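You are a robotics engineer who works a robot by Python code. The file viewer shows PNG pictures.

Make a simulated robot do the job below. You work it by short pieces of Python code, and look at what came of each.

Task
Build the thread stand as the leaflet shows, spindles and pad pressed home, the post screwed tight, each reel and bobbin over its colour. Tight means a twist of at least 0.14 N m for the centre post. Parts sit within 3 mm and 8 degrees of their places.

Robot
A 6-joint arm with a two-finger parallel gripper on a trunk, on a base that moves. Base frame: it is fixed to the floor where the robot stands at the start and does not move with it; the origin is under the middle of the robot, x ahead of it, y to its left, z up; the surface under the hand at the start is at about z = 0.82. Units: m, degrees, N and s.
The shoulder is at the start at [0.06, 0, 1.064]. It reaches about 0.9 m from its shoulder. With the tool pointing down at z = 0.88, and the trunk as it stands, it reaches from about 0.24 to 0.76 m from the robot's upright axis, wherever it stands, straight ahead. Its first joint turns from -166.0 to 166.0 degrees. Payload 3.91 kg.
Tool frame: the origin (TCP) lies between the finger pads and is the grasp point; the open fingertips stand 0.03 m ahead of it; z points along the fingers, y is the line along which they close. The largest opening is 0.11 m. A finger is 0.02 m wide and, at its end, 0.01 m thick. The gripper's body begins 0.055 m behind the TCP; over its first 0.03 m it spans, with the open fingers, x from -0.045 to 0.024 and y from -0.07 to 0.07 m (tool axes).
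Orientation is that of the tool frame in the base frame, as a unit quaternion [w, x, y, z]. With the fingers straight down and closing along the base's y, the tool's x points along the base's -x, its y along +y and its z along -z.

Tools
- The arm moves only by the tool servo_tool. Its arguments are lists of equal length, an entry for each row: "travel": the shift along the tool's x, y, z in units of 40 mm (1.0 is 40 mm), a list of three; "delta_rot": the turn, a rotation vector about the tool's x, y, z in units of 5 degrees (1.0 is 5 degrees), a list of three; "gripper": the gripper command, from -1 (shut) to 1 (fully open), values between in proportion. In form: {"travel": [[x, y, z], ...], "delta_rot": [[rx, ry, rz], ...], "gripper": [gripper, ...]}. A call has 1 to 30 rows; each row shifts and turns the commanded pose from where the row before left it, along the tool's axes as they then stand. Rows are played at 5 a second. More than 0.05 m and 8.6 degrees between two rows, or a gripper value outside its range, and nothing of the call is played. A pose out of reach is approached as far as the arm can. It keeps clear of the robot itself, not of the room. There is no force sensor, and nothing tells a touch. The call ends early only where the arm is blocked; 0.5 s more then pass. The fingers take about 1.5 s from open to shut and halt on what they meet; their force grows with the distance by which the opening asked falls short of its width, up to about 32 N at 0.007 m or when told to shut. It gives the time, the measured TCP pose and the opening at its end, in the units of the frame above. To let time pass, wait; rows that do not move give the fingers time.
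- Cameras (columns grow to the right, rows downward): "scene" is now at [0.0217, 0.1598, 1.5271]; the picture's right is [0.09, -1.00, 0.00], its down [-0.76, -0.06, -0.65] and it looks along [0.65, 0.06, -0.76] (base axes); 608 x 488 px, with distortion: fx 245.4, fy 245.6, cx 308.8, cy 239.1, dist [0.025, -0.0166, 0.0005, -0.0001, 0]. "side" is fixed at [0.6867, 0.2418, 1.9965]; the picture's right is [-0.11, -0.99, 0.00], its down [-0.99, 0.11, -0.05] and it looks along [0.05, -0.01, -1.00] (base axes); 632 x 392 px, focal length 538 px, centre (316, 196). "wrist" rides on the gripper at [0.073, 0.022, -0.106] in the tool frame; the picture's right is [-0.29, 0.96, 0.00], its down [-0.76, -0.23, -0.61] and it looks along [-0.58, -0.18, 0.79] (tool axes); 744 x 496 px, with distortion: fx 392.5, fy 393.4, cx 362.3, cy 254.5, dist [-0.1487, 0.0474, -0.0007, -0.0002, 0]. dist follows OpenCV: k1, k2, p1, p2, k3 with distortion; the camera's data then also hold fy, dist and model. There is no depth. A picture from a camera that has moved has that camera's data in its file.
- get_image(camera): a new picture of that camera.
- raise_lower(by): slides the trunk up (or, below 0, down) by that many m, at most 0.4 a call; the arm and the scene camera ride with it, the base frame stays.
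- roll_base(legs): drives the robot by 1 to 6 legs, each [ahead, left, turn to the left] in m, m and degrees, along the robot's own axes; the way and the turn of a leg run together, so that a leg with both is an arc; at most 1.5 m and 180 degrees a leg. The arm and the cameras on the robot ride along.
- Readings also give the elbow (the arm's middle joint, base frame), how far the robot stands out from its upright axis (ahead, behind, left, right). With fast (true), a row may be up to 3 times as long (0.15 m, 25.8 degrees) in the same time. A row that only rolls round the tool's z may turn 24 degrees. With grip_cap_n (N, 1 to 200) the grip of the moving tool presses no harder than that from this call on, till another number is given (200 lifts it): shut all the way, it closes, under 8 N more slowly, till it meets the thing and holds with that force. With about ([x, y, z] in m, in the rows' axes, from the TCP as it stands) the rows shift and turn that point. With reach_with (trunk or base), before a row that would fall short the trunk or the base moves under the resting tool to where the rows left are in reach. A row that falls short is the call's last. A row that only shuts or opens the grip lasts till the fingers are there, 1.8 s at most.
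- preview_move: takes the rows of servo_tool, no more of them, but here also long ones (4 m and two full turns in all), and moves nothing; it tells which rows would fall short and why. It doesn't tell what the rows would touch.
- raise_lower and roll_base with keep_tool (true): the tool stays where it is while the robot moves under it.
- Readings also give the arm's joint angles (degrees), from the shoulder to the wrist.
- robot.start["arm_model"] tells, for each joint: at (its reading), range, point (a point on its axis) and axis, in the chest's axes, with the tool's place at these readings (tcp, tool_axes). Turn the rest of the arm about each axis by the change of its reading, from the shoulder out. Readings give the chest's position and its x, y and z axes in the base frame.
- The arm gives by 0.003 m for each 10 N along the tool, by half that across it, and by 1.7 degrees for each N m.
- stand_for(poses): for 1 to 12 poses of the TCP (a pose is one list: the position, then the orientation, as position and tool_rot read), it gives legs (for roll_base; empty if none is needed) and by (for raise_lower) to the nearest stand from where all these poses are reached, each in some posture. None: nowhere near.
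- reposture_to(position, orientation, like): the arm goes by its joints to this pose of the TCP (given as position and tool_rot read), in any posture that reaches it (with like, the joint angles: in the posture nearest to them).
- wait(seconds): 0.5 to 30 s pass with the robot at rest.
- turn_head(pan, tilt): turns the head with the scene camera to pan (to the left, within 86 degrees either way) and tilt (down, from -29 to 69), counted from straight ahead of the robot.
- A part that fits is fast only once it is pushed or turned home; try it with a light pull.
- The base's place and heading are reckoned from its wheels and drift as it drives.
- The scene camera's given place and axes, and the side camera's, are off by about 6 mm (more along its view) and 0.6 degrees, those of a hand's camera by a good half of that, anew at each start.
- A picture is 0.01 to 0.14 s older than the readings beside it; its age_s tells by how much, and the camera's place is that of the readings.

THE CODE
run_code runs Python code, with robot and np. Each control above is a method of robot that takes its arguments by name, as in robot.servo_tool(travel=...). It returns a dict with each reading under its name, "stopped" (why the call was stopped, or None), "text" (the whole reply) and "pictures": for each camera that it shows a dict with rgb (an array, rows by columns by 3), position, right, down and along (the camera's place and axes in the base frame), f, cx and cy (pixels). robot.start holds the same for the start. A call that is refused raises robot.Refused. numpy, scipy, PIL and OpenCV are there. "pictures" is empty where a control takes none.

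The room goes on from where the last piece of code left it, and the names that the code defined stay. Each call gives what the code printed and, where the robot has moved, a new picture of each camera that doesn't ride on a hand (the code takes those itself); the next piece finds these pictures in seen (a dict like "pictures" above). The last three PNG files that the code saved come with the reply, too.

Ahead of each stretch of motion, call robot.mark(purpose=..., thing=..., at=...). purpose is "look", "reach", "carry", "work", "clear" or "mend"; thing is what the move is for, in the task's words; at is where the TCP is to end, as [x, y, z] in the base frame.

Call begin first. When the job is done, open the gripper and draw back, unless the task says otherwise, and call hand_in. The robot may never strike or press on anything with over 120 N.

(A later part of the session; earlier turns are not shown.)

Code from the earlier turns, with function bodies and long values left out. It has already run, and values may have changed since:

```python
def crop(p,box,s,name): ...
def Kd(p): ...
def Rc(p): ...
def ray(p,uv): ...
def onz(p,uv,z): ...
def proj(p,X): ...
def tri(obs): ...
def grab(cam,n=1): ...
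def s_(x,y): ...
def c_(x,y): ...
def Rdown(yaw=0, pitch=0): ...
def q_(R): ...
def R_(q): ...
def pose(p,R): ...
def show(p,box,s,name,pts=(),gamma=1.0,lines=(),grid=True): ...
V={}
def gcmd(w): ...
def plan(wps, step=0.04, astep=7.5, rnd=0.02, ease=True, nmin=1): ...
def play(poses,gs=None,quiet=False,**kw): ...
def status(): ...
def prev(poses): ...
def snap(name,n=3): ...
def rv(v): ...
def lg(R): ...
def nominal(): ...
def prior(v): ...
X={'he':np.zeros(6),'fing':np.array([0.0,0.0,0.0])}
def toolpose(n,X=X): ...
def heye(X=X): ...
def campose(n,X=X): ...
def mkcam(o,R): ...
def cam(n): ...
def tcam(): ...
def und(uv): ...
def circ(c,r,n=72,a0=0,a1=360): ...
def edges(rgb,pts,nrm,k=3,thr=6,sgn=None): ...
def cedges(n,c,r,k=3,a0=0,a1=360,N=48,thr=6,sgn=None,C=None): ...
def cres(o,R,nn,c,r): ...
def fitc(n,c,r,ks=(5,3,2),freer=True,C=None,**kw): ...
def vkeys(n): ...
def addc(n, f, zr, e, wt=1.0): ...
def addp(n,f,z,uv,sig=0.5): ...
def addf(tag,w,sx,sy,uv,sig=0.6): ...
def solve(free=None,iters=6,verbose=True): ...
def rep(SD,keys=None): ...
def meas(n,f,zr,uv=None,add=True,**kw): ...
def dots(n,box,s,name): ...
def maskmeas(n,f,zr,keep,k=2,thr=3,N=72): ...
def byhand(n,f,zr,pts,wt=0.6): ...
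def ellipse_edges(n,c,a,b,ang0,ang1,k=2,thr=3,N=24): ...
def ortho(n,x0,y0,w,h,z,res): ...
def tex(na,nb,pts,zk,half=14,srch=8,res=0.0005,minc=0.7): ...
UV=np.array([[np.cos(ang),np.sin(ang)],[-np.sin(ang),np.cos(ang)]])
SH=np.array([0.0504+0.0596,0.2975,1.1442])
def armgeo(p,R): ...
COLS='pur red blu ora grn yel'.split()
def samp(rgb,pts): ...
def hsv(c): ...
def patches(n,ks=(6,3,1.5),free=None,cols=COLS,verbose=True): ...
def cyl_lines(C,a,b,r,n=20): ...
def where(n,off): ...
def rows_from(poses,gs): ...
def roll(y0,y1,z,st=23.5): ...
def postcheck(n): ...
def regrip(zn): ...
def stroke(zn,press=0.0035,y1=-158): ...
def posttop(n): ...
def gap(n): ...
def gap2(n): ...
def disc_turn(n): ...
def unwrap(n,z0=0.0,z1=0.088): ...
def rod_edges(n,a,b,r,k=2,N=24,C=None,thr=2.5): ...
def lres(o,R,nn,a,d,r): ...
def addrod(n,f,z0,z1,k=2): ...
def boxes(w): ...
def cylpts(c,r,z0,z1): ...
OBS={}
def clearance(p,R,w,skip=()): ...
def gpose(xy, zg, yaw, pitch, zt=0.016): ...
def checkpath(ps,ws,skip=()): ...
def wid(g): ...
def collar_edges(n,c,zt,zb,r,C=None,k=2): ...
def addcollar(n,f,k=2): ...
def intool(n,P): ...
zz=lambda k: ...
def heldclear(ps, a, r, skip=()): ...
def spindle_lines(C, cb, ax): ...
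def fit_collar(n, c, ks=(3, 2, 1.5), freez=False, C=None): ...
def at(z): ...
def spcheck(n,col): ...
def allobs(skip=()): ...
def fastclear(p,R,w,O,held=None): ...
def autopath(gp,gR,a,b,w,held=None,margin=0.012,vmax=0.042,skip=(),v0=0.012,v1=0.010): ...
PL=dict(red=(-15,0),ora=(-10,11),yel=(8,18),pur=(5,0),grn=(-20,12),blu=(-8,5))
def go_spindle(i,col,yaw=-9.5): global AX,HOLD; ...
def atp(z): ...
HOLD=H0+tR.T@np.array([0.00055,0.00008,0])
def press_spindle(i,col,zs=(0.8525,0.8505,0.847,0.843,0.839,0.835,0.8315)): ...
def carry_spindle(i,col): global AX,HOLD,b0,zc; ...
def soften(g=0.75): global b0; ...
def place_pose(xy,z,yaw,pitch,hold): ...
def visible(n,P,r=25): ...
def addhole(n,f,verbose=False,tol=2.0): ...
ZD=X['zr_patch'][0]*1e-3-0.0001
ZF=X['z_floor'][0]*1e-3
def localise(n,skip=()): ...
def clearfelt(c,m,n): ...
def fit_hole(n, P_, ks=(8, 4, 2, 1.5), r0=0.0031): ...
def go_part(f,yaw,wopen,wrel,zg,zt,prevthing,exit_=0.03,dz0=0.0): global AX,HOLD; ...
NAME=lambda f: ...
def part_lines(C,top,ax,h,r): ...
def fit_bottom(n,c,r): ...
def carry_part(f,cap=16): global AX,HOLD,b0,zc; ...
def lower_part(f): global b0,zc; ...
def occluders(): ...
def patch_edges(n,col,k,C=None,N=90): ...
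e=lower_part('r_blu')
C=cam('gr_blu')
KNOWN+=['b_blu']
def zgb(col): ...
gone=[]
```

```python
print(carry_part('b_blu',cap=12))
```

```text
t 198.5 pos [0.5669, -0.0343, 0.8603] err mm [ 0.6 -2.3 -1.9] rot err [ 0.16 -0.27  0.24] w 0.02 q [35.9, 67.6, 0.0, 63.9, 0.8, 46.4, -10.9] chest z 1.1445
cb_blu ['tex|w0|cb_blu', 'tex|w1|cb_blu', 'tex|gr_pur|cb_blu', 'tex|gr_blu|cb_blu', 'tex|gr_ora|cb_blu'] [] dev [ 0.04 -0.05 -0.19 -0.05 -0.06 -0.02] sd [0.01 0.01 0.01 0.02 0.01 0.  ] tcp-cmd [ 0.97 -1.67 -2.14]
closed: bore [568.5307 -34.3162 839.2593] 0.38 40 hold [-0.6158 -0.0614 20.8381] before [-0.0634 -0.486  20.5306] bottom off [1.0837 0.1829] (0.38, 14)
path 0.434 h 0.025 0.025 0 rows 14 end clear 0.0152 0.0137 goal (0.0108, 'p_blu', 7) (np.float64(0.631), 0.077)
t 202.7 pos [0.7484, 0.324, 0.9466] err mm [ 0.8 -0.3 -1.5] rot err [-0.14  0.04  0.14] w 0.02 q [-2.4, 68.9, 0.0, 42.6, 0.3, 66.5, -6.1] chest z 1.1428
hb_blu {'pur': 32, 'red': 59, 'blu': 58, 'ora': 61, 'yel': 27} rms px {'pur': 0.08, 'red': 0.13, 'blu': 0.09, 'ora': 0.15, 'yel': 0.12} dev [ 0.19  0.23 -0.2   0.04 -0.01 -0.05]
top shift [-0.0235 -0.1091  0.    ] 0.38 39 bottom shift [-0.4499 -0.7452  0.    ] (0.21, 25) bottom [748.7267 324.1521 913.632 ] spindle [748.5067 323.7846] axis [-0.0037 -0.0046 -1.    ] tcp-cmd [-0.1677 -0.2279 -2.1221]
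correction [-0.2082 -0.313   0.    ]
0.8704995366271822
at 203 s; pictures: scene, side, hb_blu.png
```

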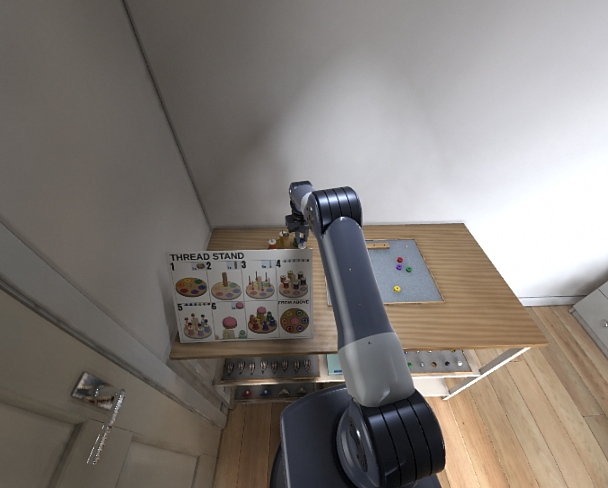

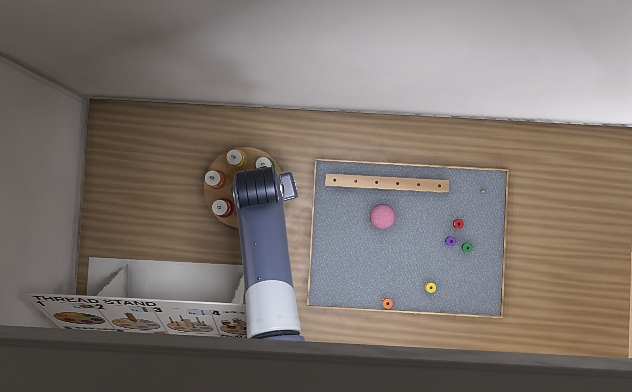

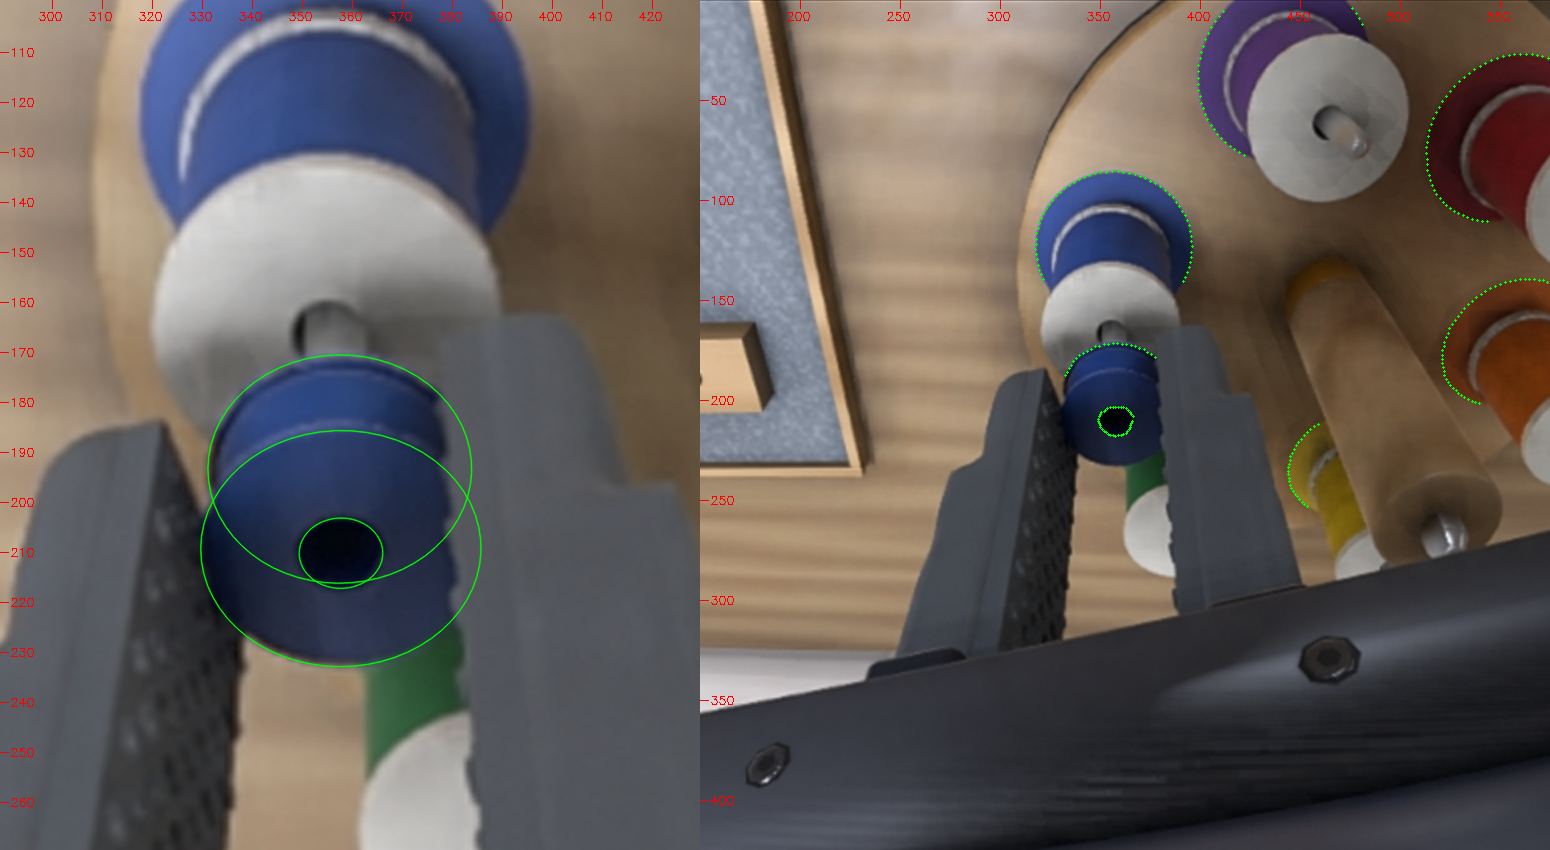

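```python
e=lower_part('b_blu'); print(e); assert e<1.4
go_part('b_red',-30,0.034,0.032,zgb('red'),0.03,'blue bobbin',exit_=0.022)
print('fingertips above felt',(where('gb_red',[0.01,0,0.03])[2]-ZF)*1e3)
assert abs(HOLD[1])<0.0025 and abs(HOLD[0])<0.003
print(carry_part('b_red',cap=12))
```

```text
t 204.1 pos [0.7473, 0.3233, 0.9227] err mm [-0.1 -0.7 -1.9] rot err [-0.15  0.04  0.26] w 0.02 q [-2.4, 71.0, 0.0, 42.6, 0.0, 64.3, -6.0] chest z 1.1428
sb_blu {'pur': 37, 'red': 54, 'blu': 57, 'ora': 60, 'grn': 10, 'yel': 28} rms px {'pur': 0.11, 'red': 0.11, 'blu': 0.11, 'ora': 0.15, 'grn': 0.09, 'yel': 0.15} dev [ 0.28  0.03  0.09 -0.05 -0.03  0.  ]
top if rigid [748.5399 323.0219 902.0164] wanted [748.5067 323.7846 901.1546] tcp-cmd [-0.2096 -1.0607 -1.7597]
1.1512971637855829
path 0.456 h 0.025 0.025 0 rows 14 end clear 0.0132 0.0132 goal (0.0055, 'b_red', 7) (np.float64(0.63), 0.241)
t 208.5 pos [0.6405, -0.0622, 0.8603] err mm [ 2.3  0.2 -2.2] rot err [-0.06  0.22  0.06] w 0.0332 q [34.1, 77.0, 0.0, 41.9, 0.3, 57.1, -4.5] chest z 1.1442
gb_red ['tex|w0|gb_red', 'tex|w1|gb_red', 'tex|w5|gb_red', 'tex|gr_pur|gb_red', 'tex|gr_ora|gb_red', 'tex|gr_red|gb_red'] ['b_pur', 'b_grn'] dev [ 0.15 -1.26  0.19 -0.01 -0.05  0.01] sd [0.01 0.01 0.01 0.01 0.02 0.01] tcp-cmd [ 2.27 -1.39 -1.78]
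bore [641.4149 -65.4012 839.2593] 0.34 40 [641.3557 -65.3055] hold [-0.1445 -0.9709 21.5158] [0.0681 0.0005 0.9977] grip x 0.4409566945449689
fingertips above felt 2.3362129999882075
t 210.2 pos [0.6402, -0.0626, 0.8606] err mm [ 2.  -0.2 -1.9] rot err [ 0.11 -0.06 -0.04] w 0.0203 q [34.2, 76.9, 0.0, 42.0, 0.5, 57.0, -4.6] chest z 1.1442
cb_red ['tex|w0|cb_red', 'tex|w1|cb_red', 'tex|w5|cb_red', 'tex|gr_pur|cb_red', 'tex|gr_ora|cb_red', 'tex|gr_red|cb_red'] ['b_pur', 'b_grn'] dev [ 0.05 -1.04  0.2  -0.07 -0.    0.05] sd [0.01 0.01 0.01 0.01 0.02 0.01] tcp-cmd [ 1.92 -1.55 -1.48]
closed: bore [642.189  -65.2353 839.2593] 0.38 39 hold [-0.8912 -0.1751 21.8701] before [-0.1445 -0.9709 21.5158] bottom off [0.0282 0.084 ] (0.2, 21)
path 0.535 h 0.025 0.025 0 rows 17 end clear 0.0152 0.0138 goal (0.0114, 'p_red', 7) (np.float64(0.624), 0.067)
t 214.2 pos [0.7292, 0.4309, 0.948] err mm [-2.  -0.8 -1. ] rot err [-0.04  0.04  0.32] w 0.0203 q [-13.1, 67.5, 0.0, 45.5, -2.5, 63.8, 35.6] chest z 1.1438
hb_red {'pur': 59, 'red': 56, 'blu': 17, 'ora': 36, 'yel': 20} rms px {'pur': 0.11, 'red': 0.1, 'blu': 0.12, 'ora': 0.16, 'yel': 0.1} dev [ 0.04  0.82 -0.67  0.07  0.02  0.04]
top shift [ 0.0169 -0.0326  0.    ] 0.32 36 bottom shift [ 0.1758 -0.1313  0.    ] (0.15, 26) bottom [731.7096 430.6098 913.4203] spindle [732.9549 430.0287] axis [-0.003  -0.0022 -1.    ] tcp-cmd [-1.5797 -0.0111 -2.3304]
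correction [ 1.2368 -0.5648  0.    ]
0.21936817406946035
at 214 s; pictures: scene, side, sb_blu.png, gb_red.png, hb_red.png
```

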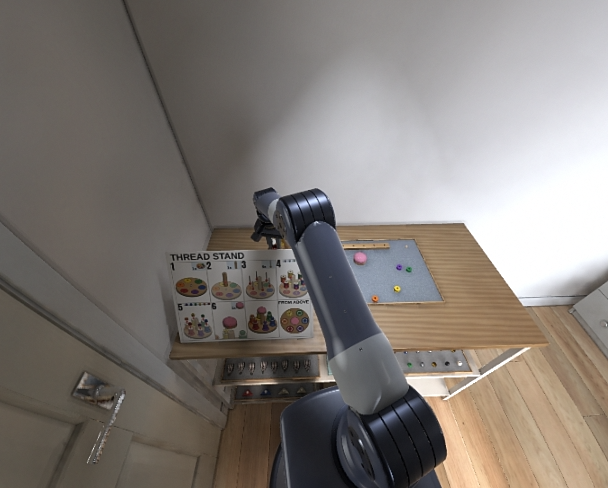

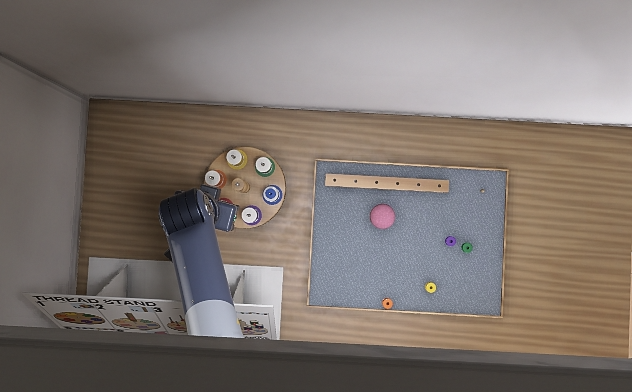

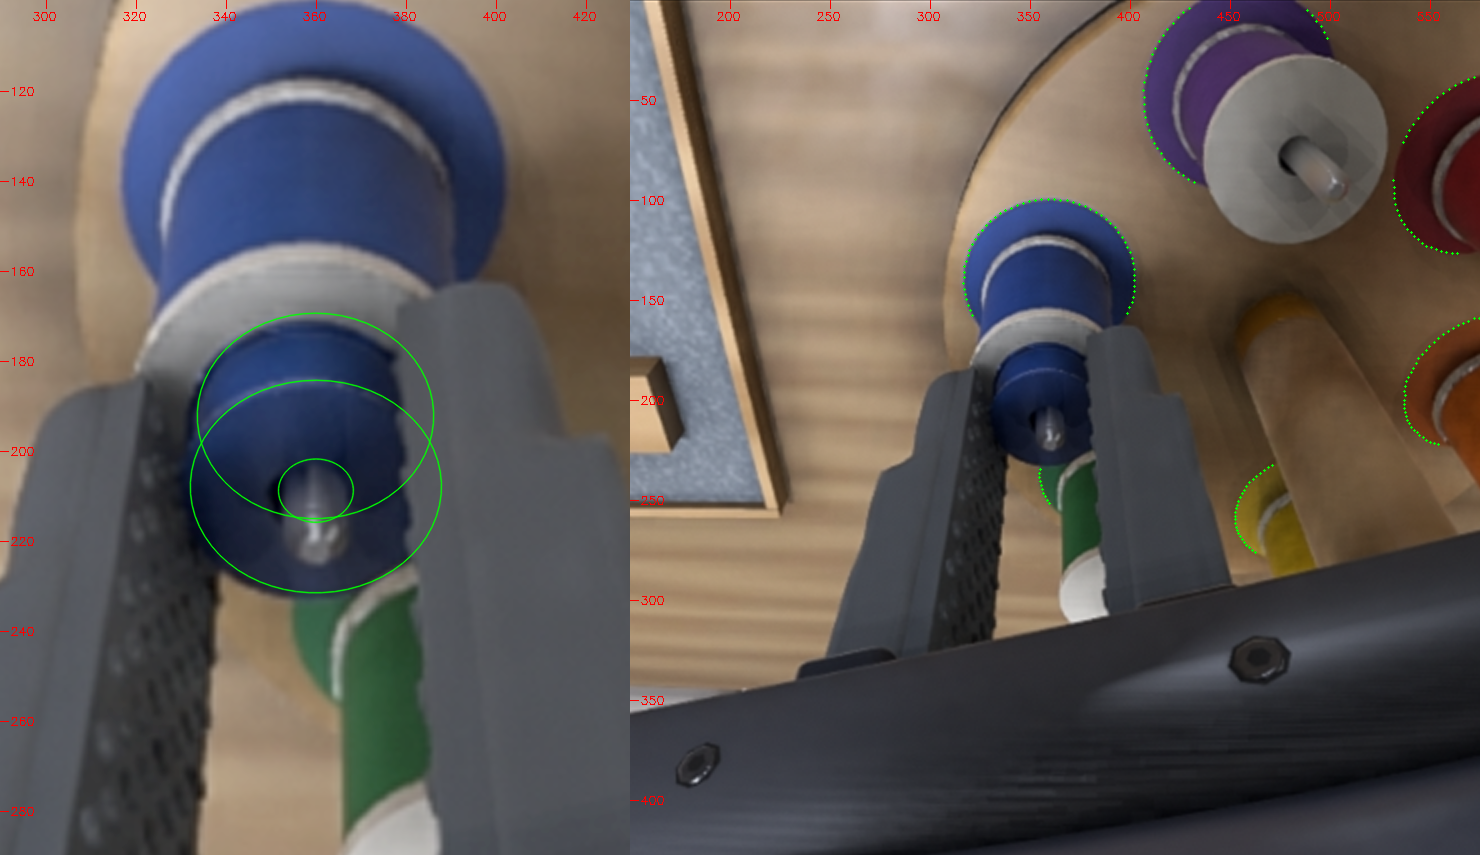

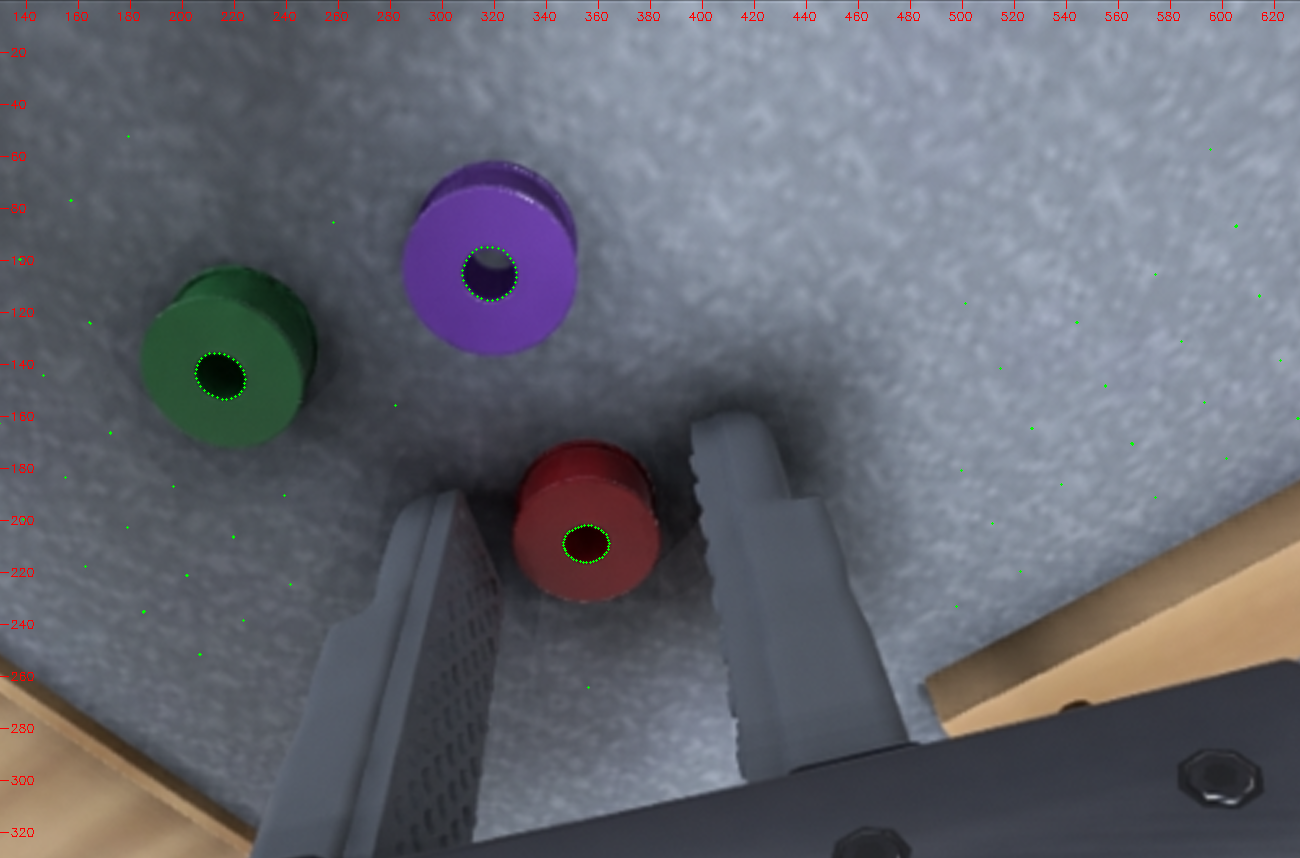

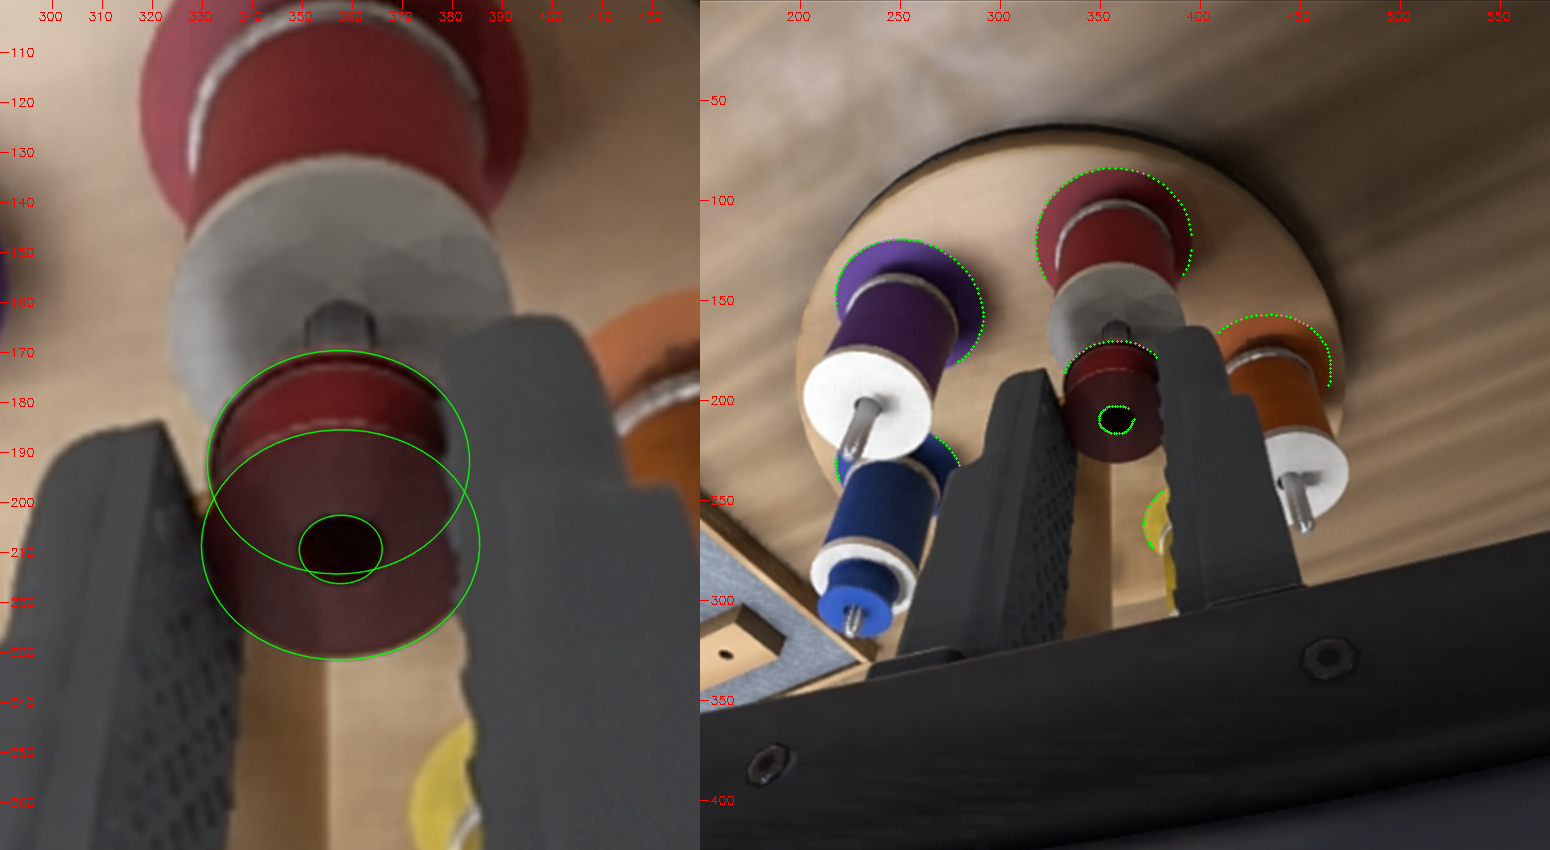

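```python
e=lower_part('b_red'); print(e); assert e<1.4
OFFT=np.array([0.0015,-0.0016,-0.0019])
print([(yaw,clearance(*gpose(X['b_pur']*1e-3,zgb('pur'),yaw,0,0.03),0.034,['b_pur'])[0]) for yaw in(10,20,25,30)])
go_part('b_pur',24,0.034,0.032,zgb('pur'),0.03,'red bobbin',exit_=0.022)
print('fingertips above felt',(where('gb_pur',[0.01,0,0.03])[2]-ZF)*1e3)
assert abs(HOLD[1])<0.0025 and abs(HOLD[0])<0.003
print(carry_part('b_pur',cap=12))
```

```text
t 216.5 pos [0.7322, 0.4302, 0.9233] err mm [-0.1 -1.  -2.4] rot err [-0.29 -0.03  0.32] w 0.0203 q [-13.0, 69.8, 0.0, 45.0, -2.8, 61.9, 35.7] chest z 1.1438
sb_red {'pur': 59, 'red': 54, 'ora': 36, 'yel': 20} rms px {'pur': 0.11, 'red': 0.12, 'ora': 0.16, 'yel': 0.1} dev [-0.13  0.27 -0.1   0.05 -0.02  0.02]
top if rigid [733.8954 429.5154 902.1279] wanted [732.9549 430.0287 901.1546] tcp-cmd [-0.5855 -0.5463 -1.8652]
1.4476010103108863
Traceback (most recent call last):
  File "code66", line 2, in <module>
    e=lower_part('b_red'); print(e); assert e<1.4
                                            ^^^^^
AssertionError
at 217 s; pictures: scene, side, sb_red.png
```

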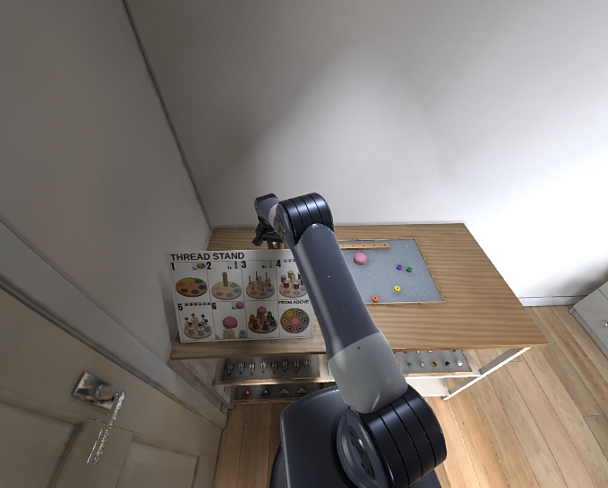

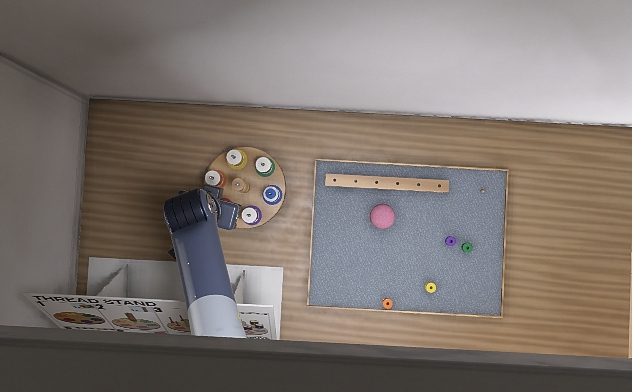

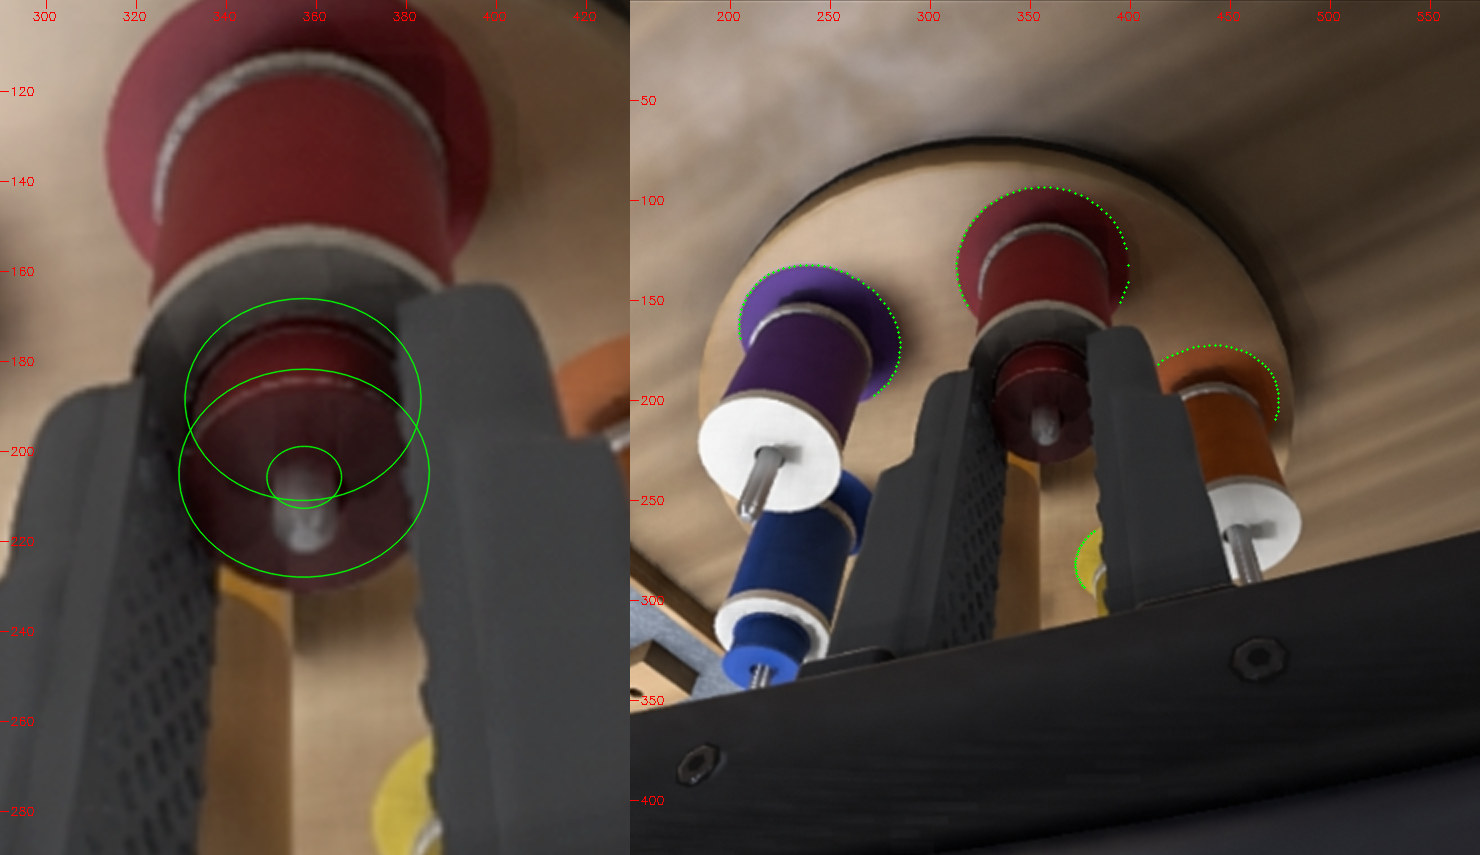

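```python
OFFT=np.array([0.0015,-0.0016,-0.0019])
print([(yaw,clearance(*gpose(X['b_pur']*1e-3,zgb('pur'),yaw,0,0.03),0.034,['b_pur'])[0]) for yaw in(10,20,25,30)])
go_part('b_pur',24,0.034,0.032,zgb('pur'),0.03,'red bobbin',exit_=0.022)
print('fingertips above felt',(where('gb_pur',[0.01,0,0.03])[2]-ZF)*1e3)
assert abs(HOLD[1])<0.0025 and abs(HOLD[0])<0.003
print(carry_part('b_pur',cap=12))
```

```text
[(10, 0.0028), (20, 0.0075), (25, 0.0096), (30, 0.0114)]
path 0.546 h 0.025 0.025 0.02 rows 17 end clear 0.0132 0.0132 goal (0.0045, 'b_pur', 7) (np.float64(0.605), 0.245)
t 222.0 pos [0.6055, -0.0433, 0.8617] err mm [ 0.8 -0.6 -0.2] rot err [-0.14  0.09  0.24] w 0.0336 q [34.3, 73.1, 0.0, 50.6, -0.2, 56.3, -58.7] chest z 1.144
gb_pur ['tex|w0|gb_pur', 'tex|w1|gb_pur', 'tex|gr_pur|gb_pur', 'tex|gr_blu|gb_pur', 'tex|gr_ora|gb_pur', 'tex|gr_red|gb_pur'] ['b_grn'] dev [ 0.61 -0.58 -0.39  0.03  0.08  0.  ] sd [0.01 0.01 0.01 0.01 0.02 0.  ] tcp-cmd [ 1.4  -1.12 -1.28]
bore [606.381  -44.2239 839.2593] 0.29 40 [606.2389 -44.253 ] hold [-0.109  -0.5209 21.3252] [-0.0034 -0.0002  1.    ] grip x -0.14047254014679947
fingertips above felt 2.8517605979098137
t 223.5 pos [0.6053, -0.0435, 0.8618] err mm [ 0.6 -0.8 -0.1] rot err [-0.11 -0.02  0.24] w 0.0202 q [34.3, 73.1, 0.0, 50.7, -0.1, 56.2, -58.8] chest z 1.144
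cb_pur ['tex|w0|cb_pur', 'tex|w1|cb_pur', 'tex|gr_pur|cb_pur', 'tex|gr_blu|cb_pur', 'tex|gr_ora|cb_pur', 'tex|gr_red|cb_pur'] ['b_grn'] dev [ 0.64 -0.54 -0.37  0.04  0.09  0.03] sd [0.01 0.01 0.01 0.01 0.02 0.  ] tcp-cmd [ 1.25 -1.24 -1.16]
closed: bore [606.4479 -43.7873 839.2593] 0.31 40 hold [-0.4965 -0.0994 21.4519] before [-0.109  -0.5209 21.3252] bottom off [1.3567 0.2284] (0.33, 20)
path 0.463 h 0.025 0.025 0 rows 15 end clear 0.0101 0.0137 goal (0.0113, 'p_pur', 7) (np.float64(0.605), 0.074)
t 227.6 pos [0.7095, 0.3724, 0.9464] err mm [-0.5 -0.7 -2.3] rot err [-0.13  0.22  0.49] w 0.0202 q [-7.2, 64.5, 0.0, 51.5, 0.0, 64.0, -1.4] chest z 1.144
hb_pur {'pur': 58, 'red': 59, 'blu': 39, 'ora': 33, 'grn': 22} rms px {'pur': 0.1, 'red': 0.14, 'blu': 0.09, 'ora': 0.15, 'grn': 0.09} dev [-0.13 -0.41  0.76  0.01 -0.01 -0.07]
top shift [-0.0572 -0.0314  0.    ] 0.31 37 bottom shift [-1.0825  0.1122  0.    ] (0.31, 25) bottom [710.2147 371.8257 914.0089] spindle [710.08   372.4254] axis [-0.0009 -0.0012 -1.    ] tcp-cmd [-0.1751 -1.1627 -1.7445]
correction [-0.1061  0.6154  0.    ]
1.0883259045491707
at 228 s; pictures: scene, side, gb_pur.png, hb_pur.png
```

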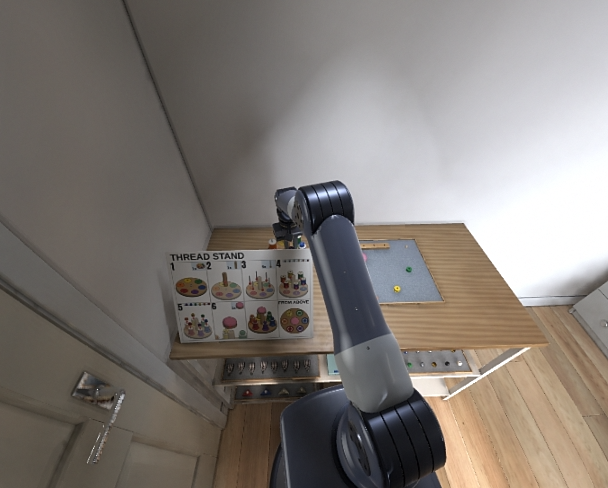

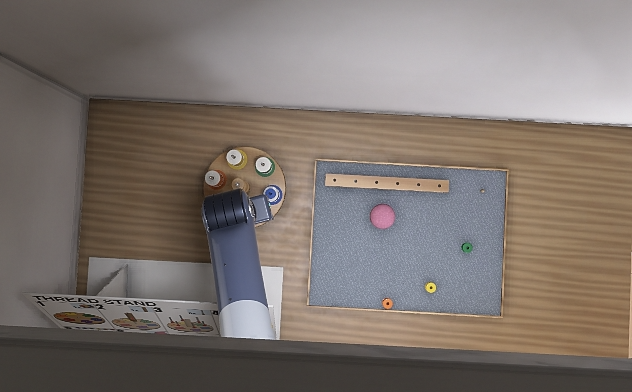

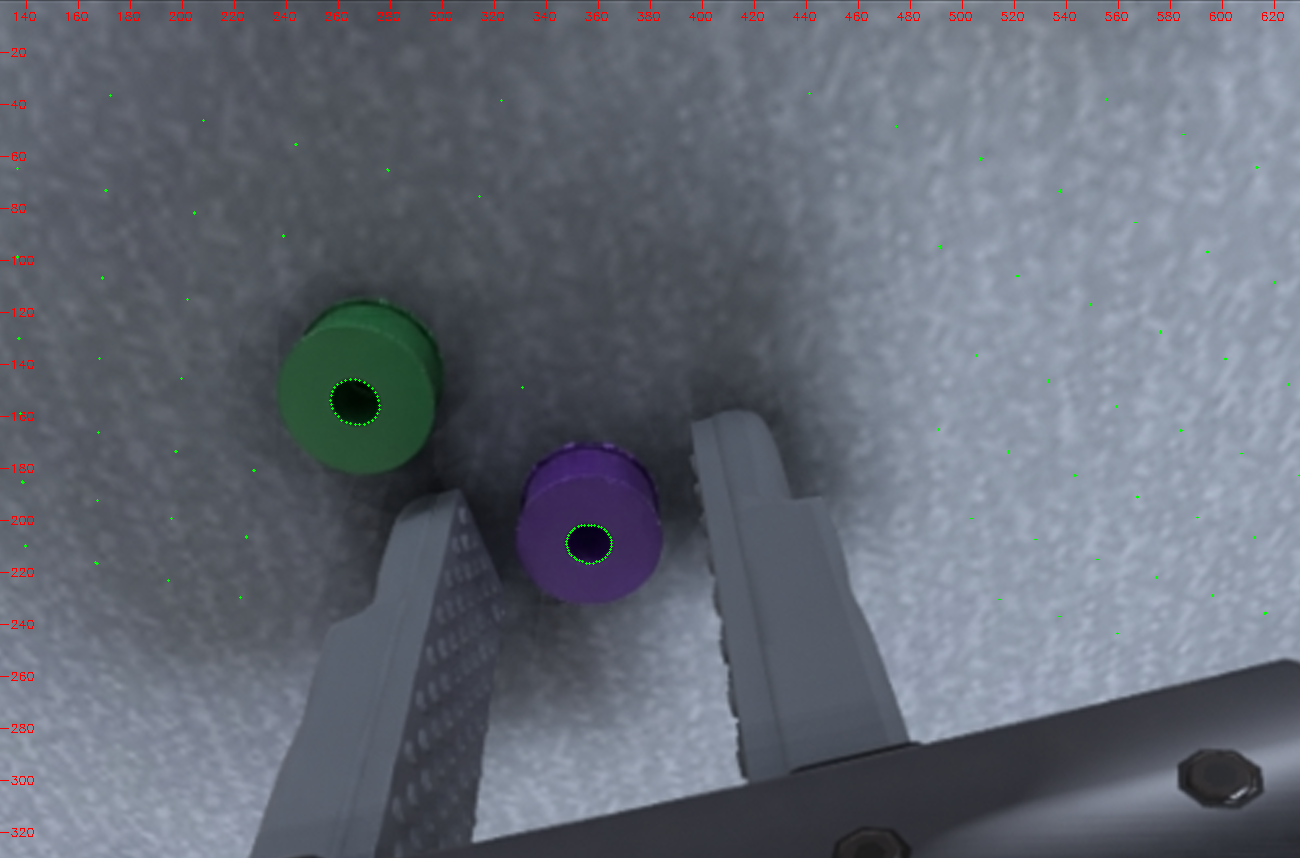

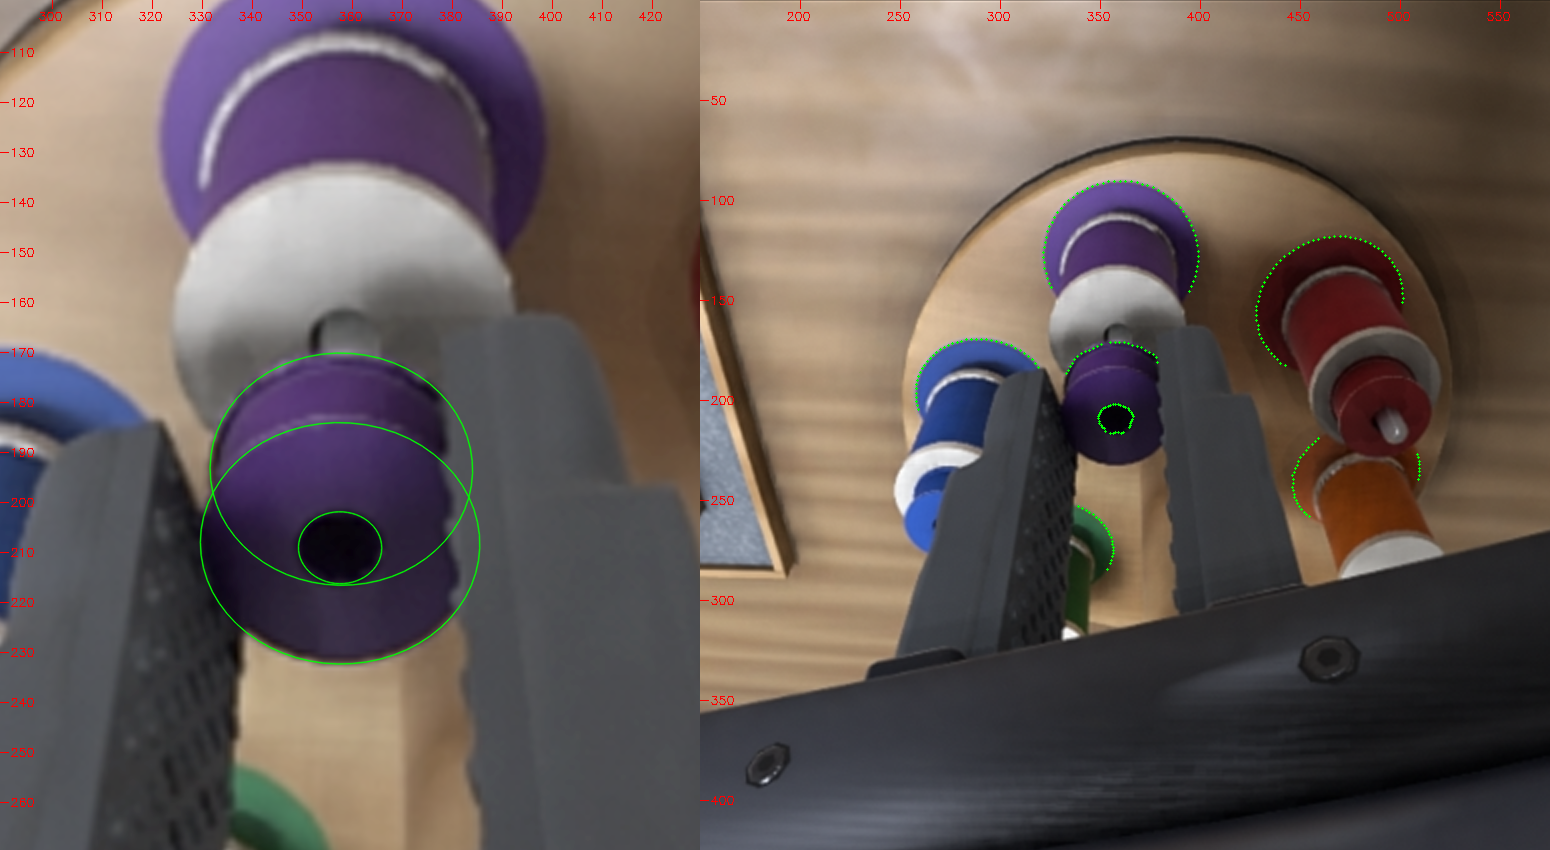

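```python
e=lower_part('b_pur'); print(e); assert e<1.6
go_part('b_grn',-32,0.034,0.032,zgb('grn'),0.03,'purple bobbin',exit_=0.022)
print('fingertips above felt',(where('gb_grn',[0.01,0,0.03])[2]-ZF)*1e3)
assert abs(HOLD[1])<0.0025 and abs(HOLD[0])<0.0035
print(carry_part('b_grn',cap=12))
```

```text
t 228.9 pos [0.7085, 0.3716, 0.9229] err mm [-1.4 -2.  -2. ] rot err [-0.13  0.22  0.49] w 0.0202 q [-7.2, 66.8, 0.0, 51.5, 0.0, 61.7, -1.4] chest z 1.144
sb_pur {'pur': 57, 'red': 59, 'blu': 31, 'ora': 24, 'grn': 20} rms px {'pur': 0.1, 'red': 0.13, 'blu': 0.1, 'ora': 0.15, 'grn': 0.1} dev [-0.28  0.56  0.19  0.05  0.03 -0.02]
top if rigid [709.8662 372.047  901.1903] wanted [710.08   372.4254 901.1546] tcp-cmd [-0.3975 -1.5085 -2.2079]
0.43608598151615974
path 0.518 h 0.025 0.025 0 rows 16 end clear 0.0132 0.0132 goal (0.0059, 'b_grn', 7) (np.float64(0.571), 0.271)
t 233.9 pos [0.5848, -0.0747, 0.861] err mm [ 2.1 -1.5 -2.1] rot err [ 0.1  -0.05  0.09] w 0.0334 q [38.3, 68.8, 0.0, 61.1, 1.7, 40.2, -7.8] chest z 1.1429
gb_grn ['tex|w1|gb_grn', 'tex|w5|gb_grn', 'tex|gr_pur|gb_grn', 'tex|gr_blu|gb_grn', 'tex|gr_ora|gb_grn', 'tex|gr_red|gb_grn'] [] dev [-0.72  0.33  0.66 -0.01  0.06 -0.  ] sd [0.01 0.02 0.02 0.02 0.01 0.01] tcp-cmd [ 1.03 -1.17 -1.45]
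bore [588.7355 -77.5509 839.2593] 0.26 40 [588.5988 -77.5578] hold [-2.0149 -0.0605 23.1297] [ 0.1714 -0.0005  0.9852] grip x -0.7196160183618554
fingertips above felt 2.6638324699532756
t 235.9 pos [0.5843, -0.0753, 0.8615] err mm [ 1.6 -2.1 -1.6] rot err [ 0.1  -0.05  0.09] w 0.0191 q [38.3, 69.0, 0.0, 60.8, 1.9, 40.3, -7.9] chest z 1.1429
cb_grn ['tex|w1|cb_grn', 'tex|w5|cb_grn', 'tex|gr_pur|cb_grn', 'tex|gr_blu|cb_grn', 'tex|gr_ora|cb_grn', 'tex|gr_red|cb_grn'] [] dev [0.36 0.55 0.14 0.05 0.03 0.06] sd [0.01 0.02 0.02 0.02 0.01 0.01] tcp-cmd [ 1.73 -1.63 -1.55]
closed: bore [589.3838 -77.8931 839.2593] 0.22 40 hold [-1.9335 -0.0263 23.0099] before [-2.0149 -0.0605 23.1297] bottom off [ 0.5026 -0.1365] (0.27, 19)
path 0.498 h 0.025 0.025 0 rows 16 end clear 0.0152 0.0137 goal (0.0121, 'p_grn', 7) (np.float64(0.664), 0.062)
t 239.6 pos [0.8039, 0.3374, 0.9483] err mm [-0.9  1.6 -1.3] rot err [-0.13 -0.05  0.13] w 0.0191 q [-4.8, 75.6, 0.0, 28.7, -5.3, 66.9, 30.2] chest z 1.1439
hb_grn {'blu': 31, 'grn': 31, 'yel': 24} rms px {'blu': 0.15, 'grn': 0.1, 'yel': 0.14} dev [-0.1  -0.25 -0.14 -0.06  0.05 -0.03]
top shift [ 0.0073 -0.0112  0.    ] 0.26 40 bottom shift [-0.3311 -0.0928  0.    ] (0.16, 25) bottom [809.4622 333.8104 914.0902] spindle [809.8099 332.7477] axis [ 0.0011 -0.0068 -1.    ] tcp-cmd [-0.738   0.569  -1.6707]
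correction [ 0.344  -1.0571  0.    ]
0.3438630833483705
at 240 s; pictures: scene, side, sb_pur.png, gb_grn.png, hb_grn.png
```

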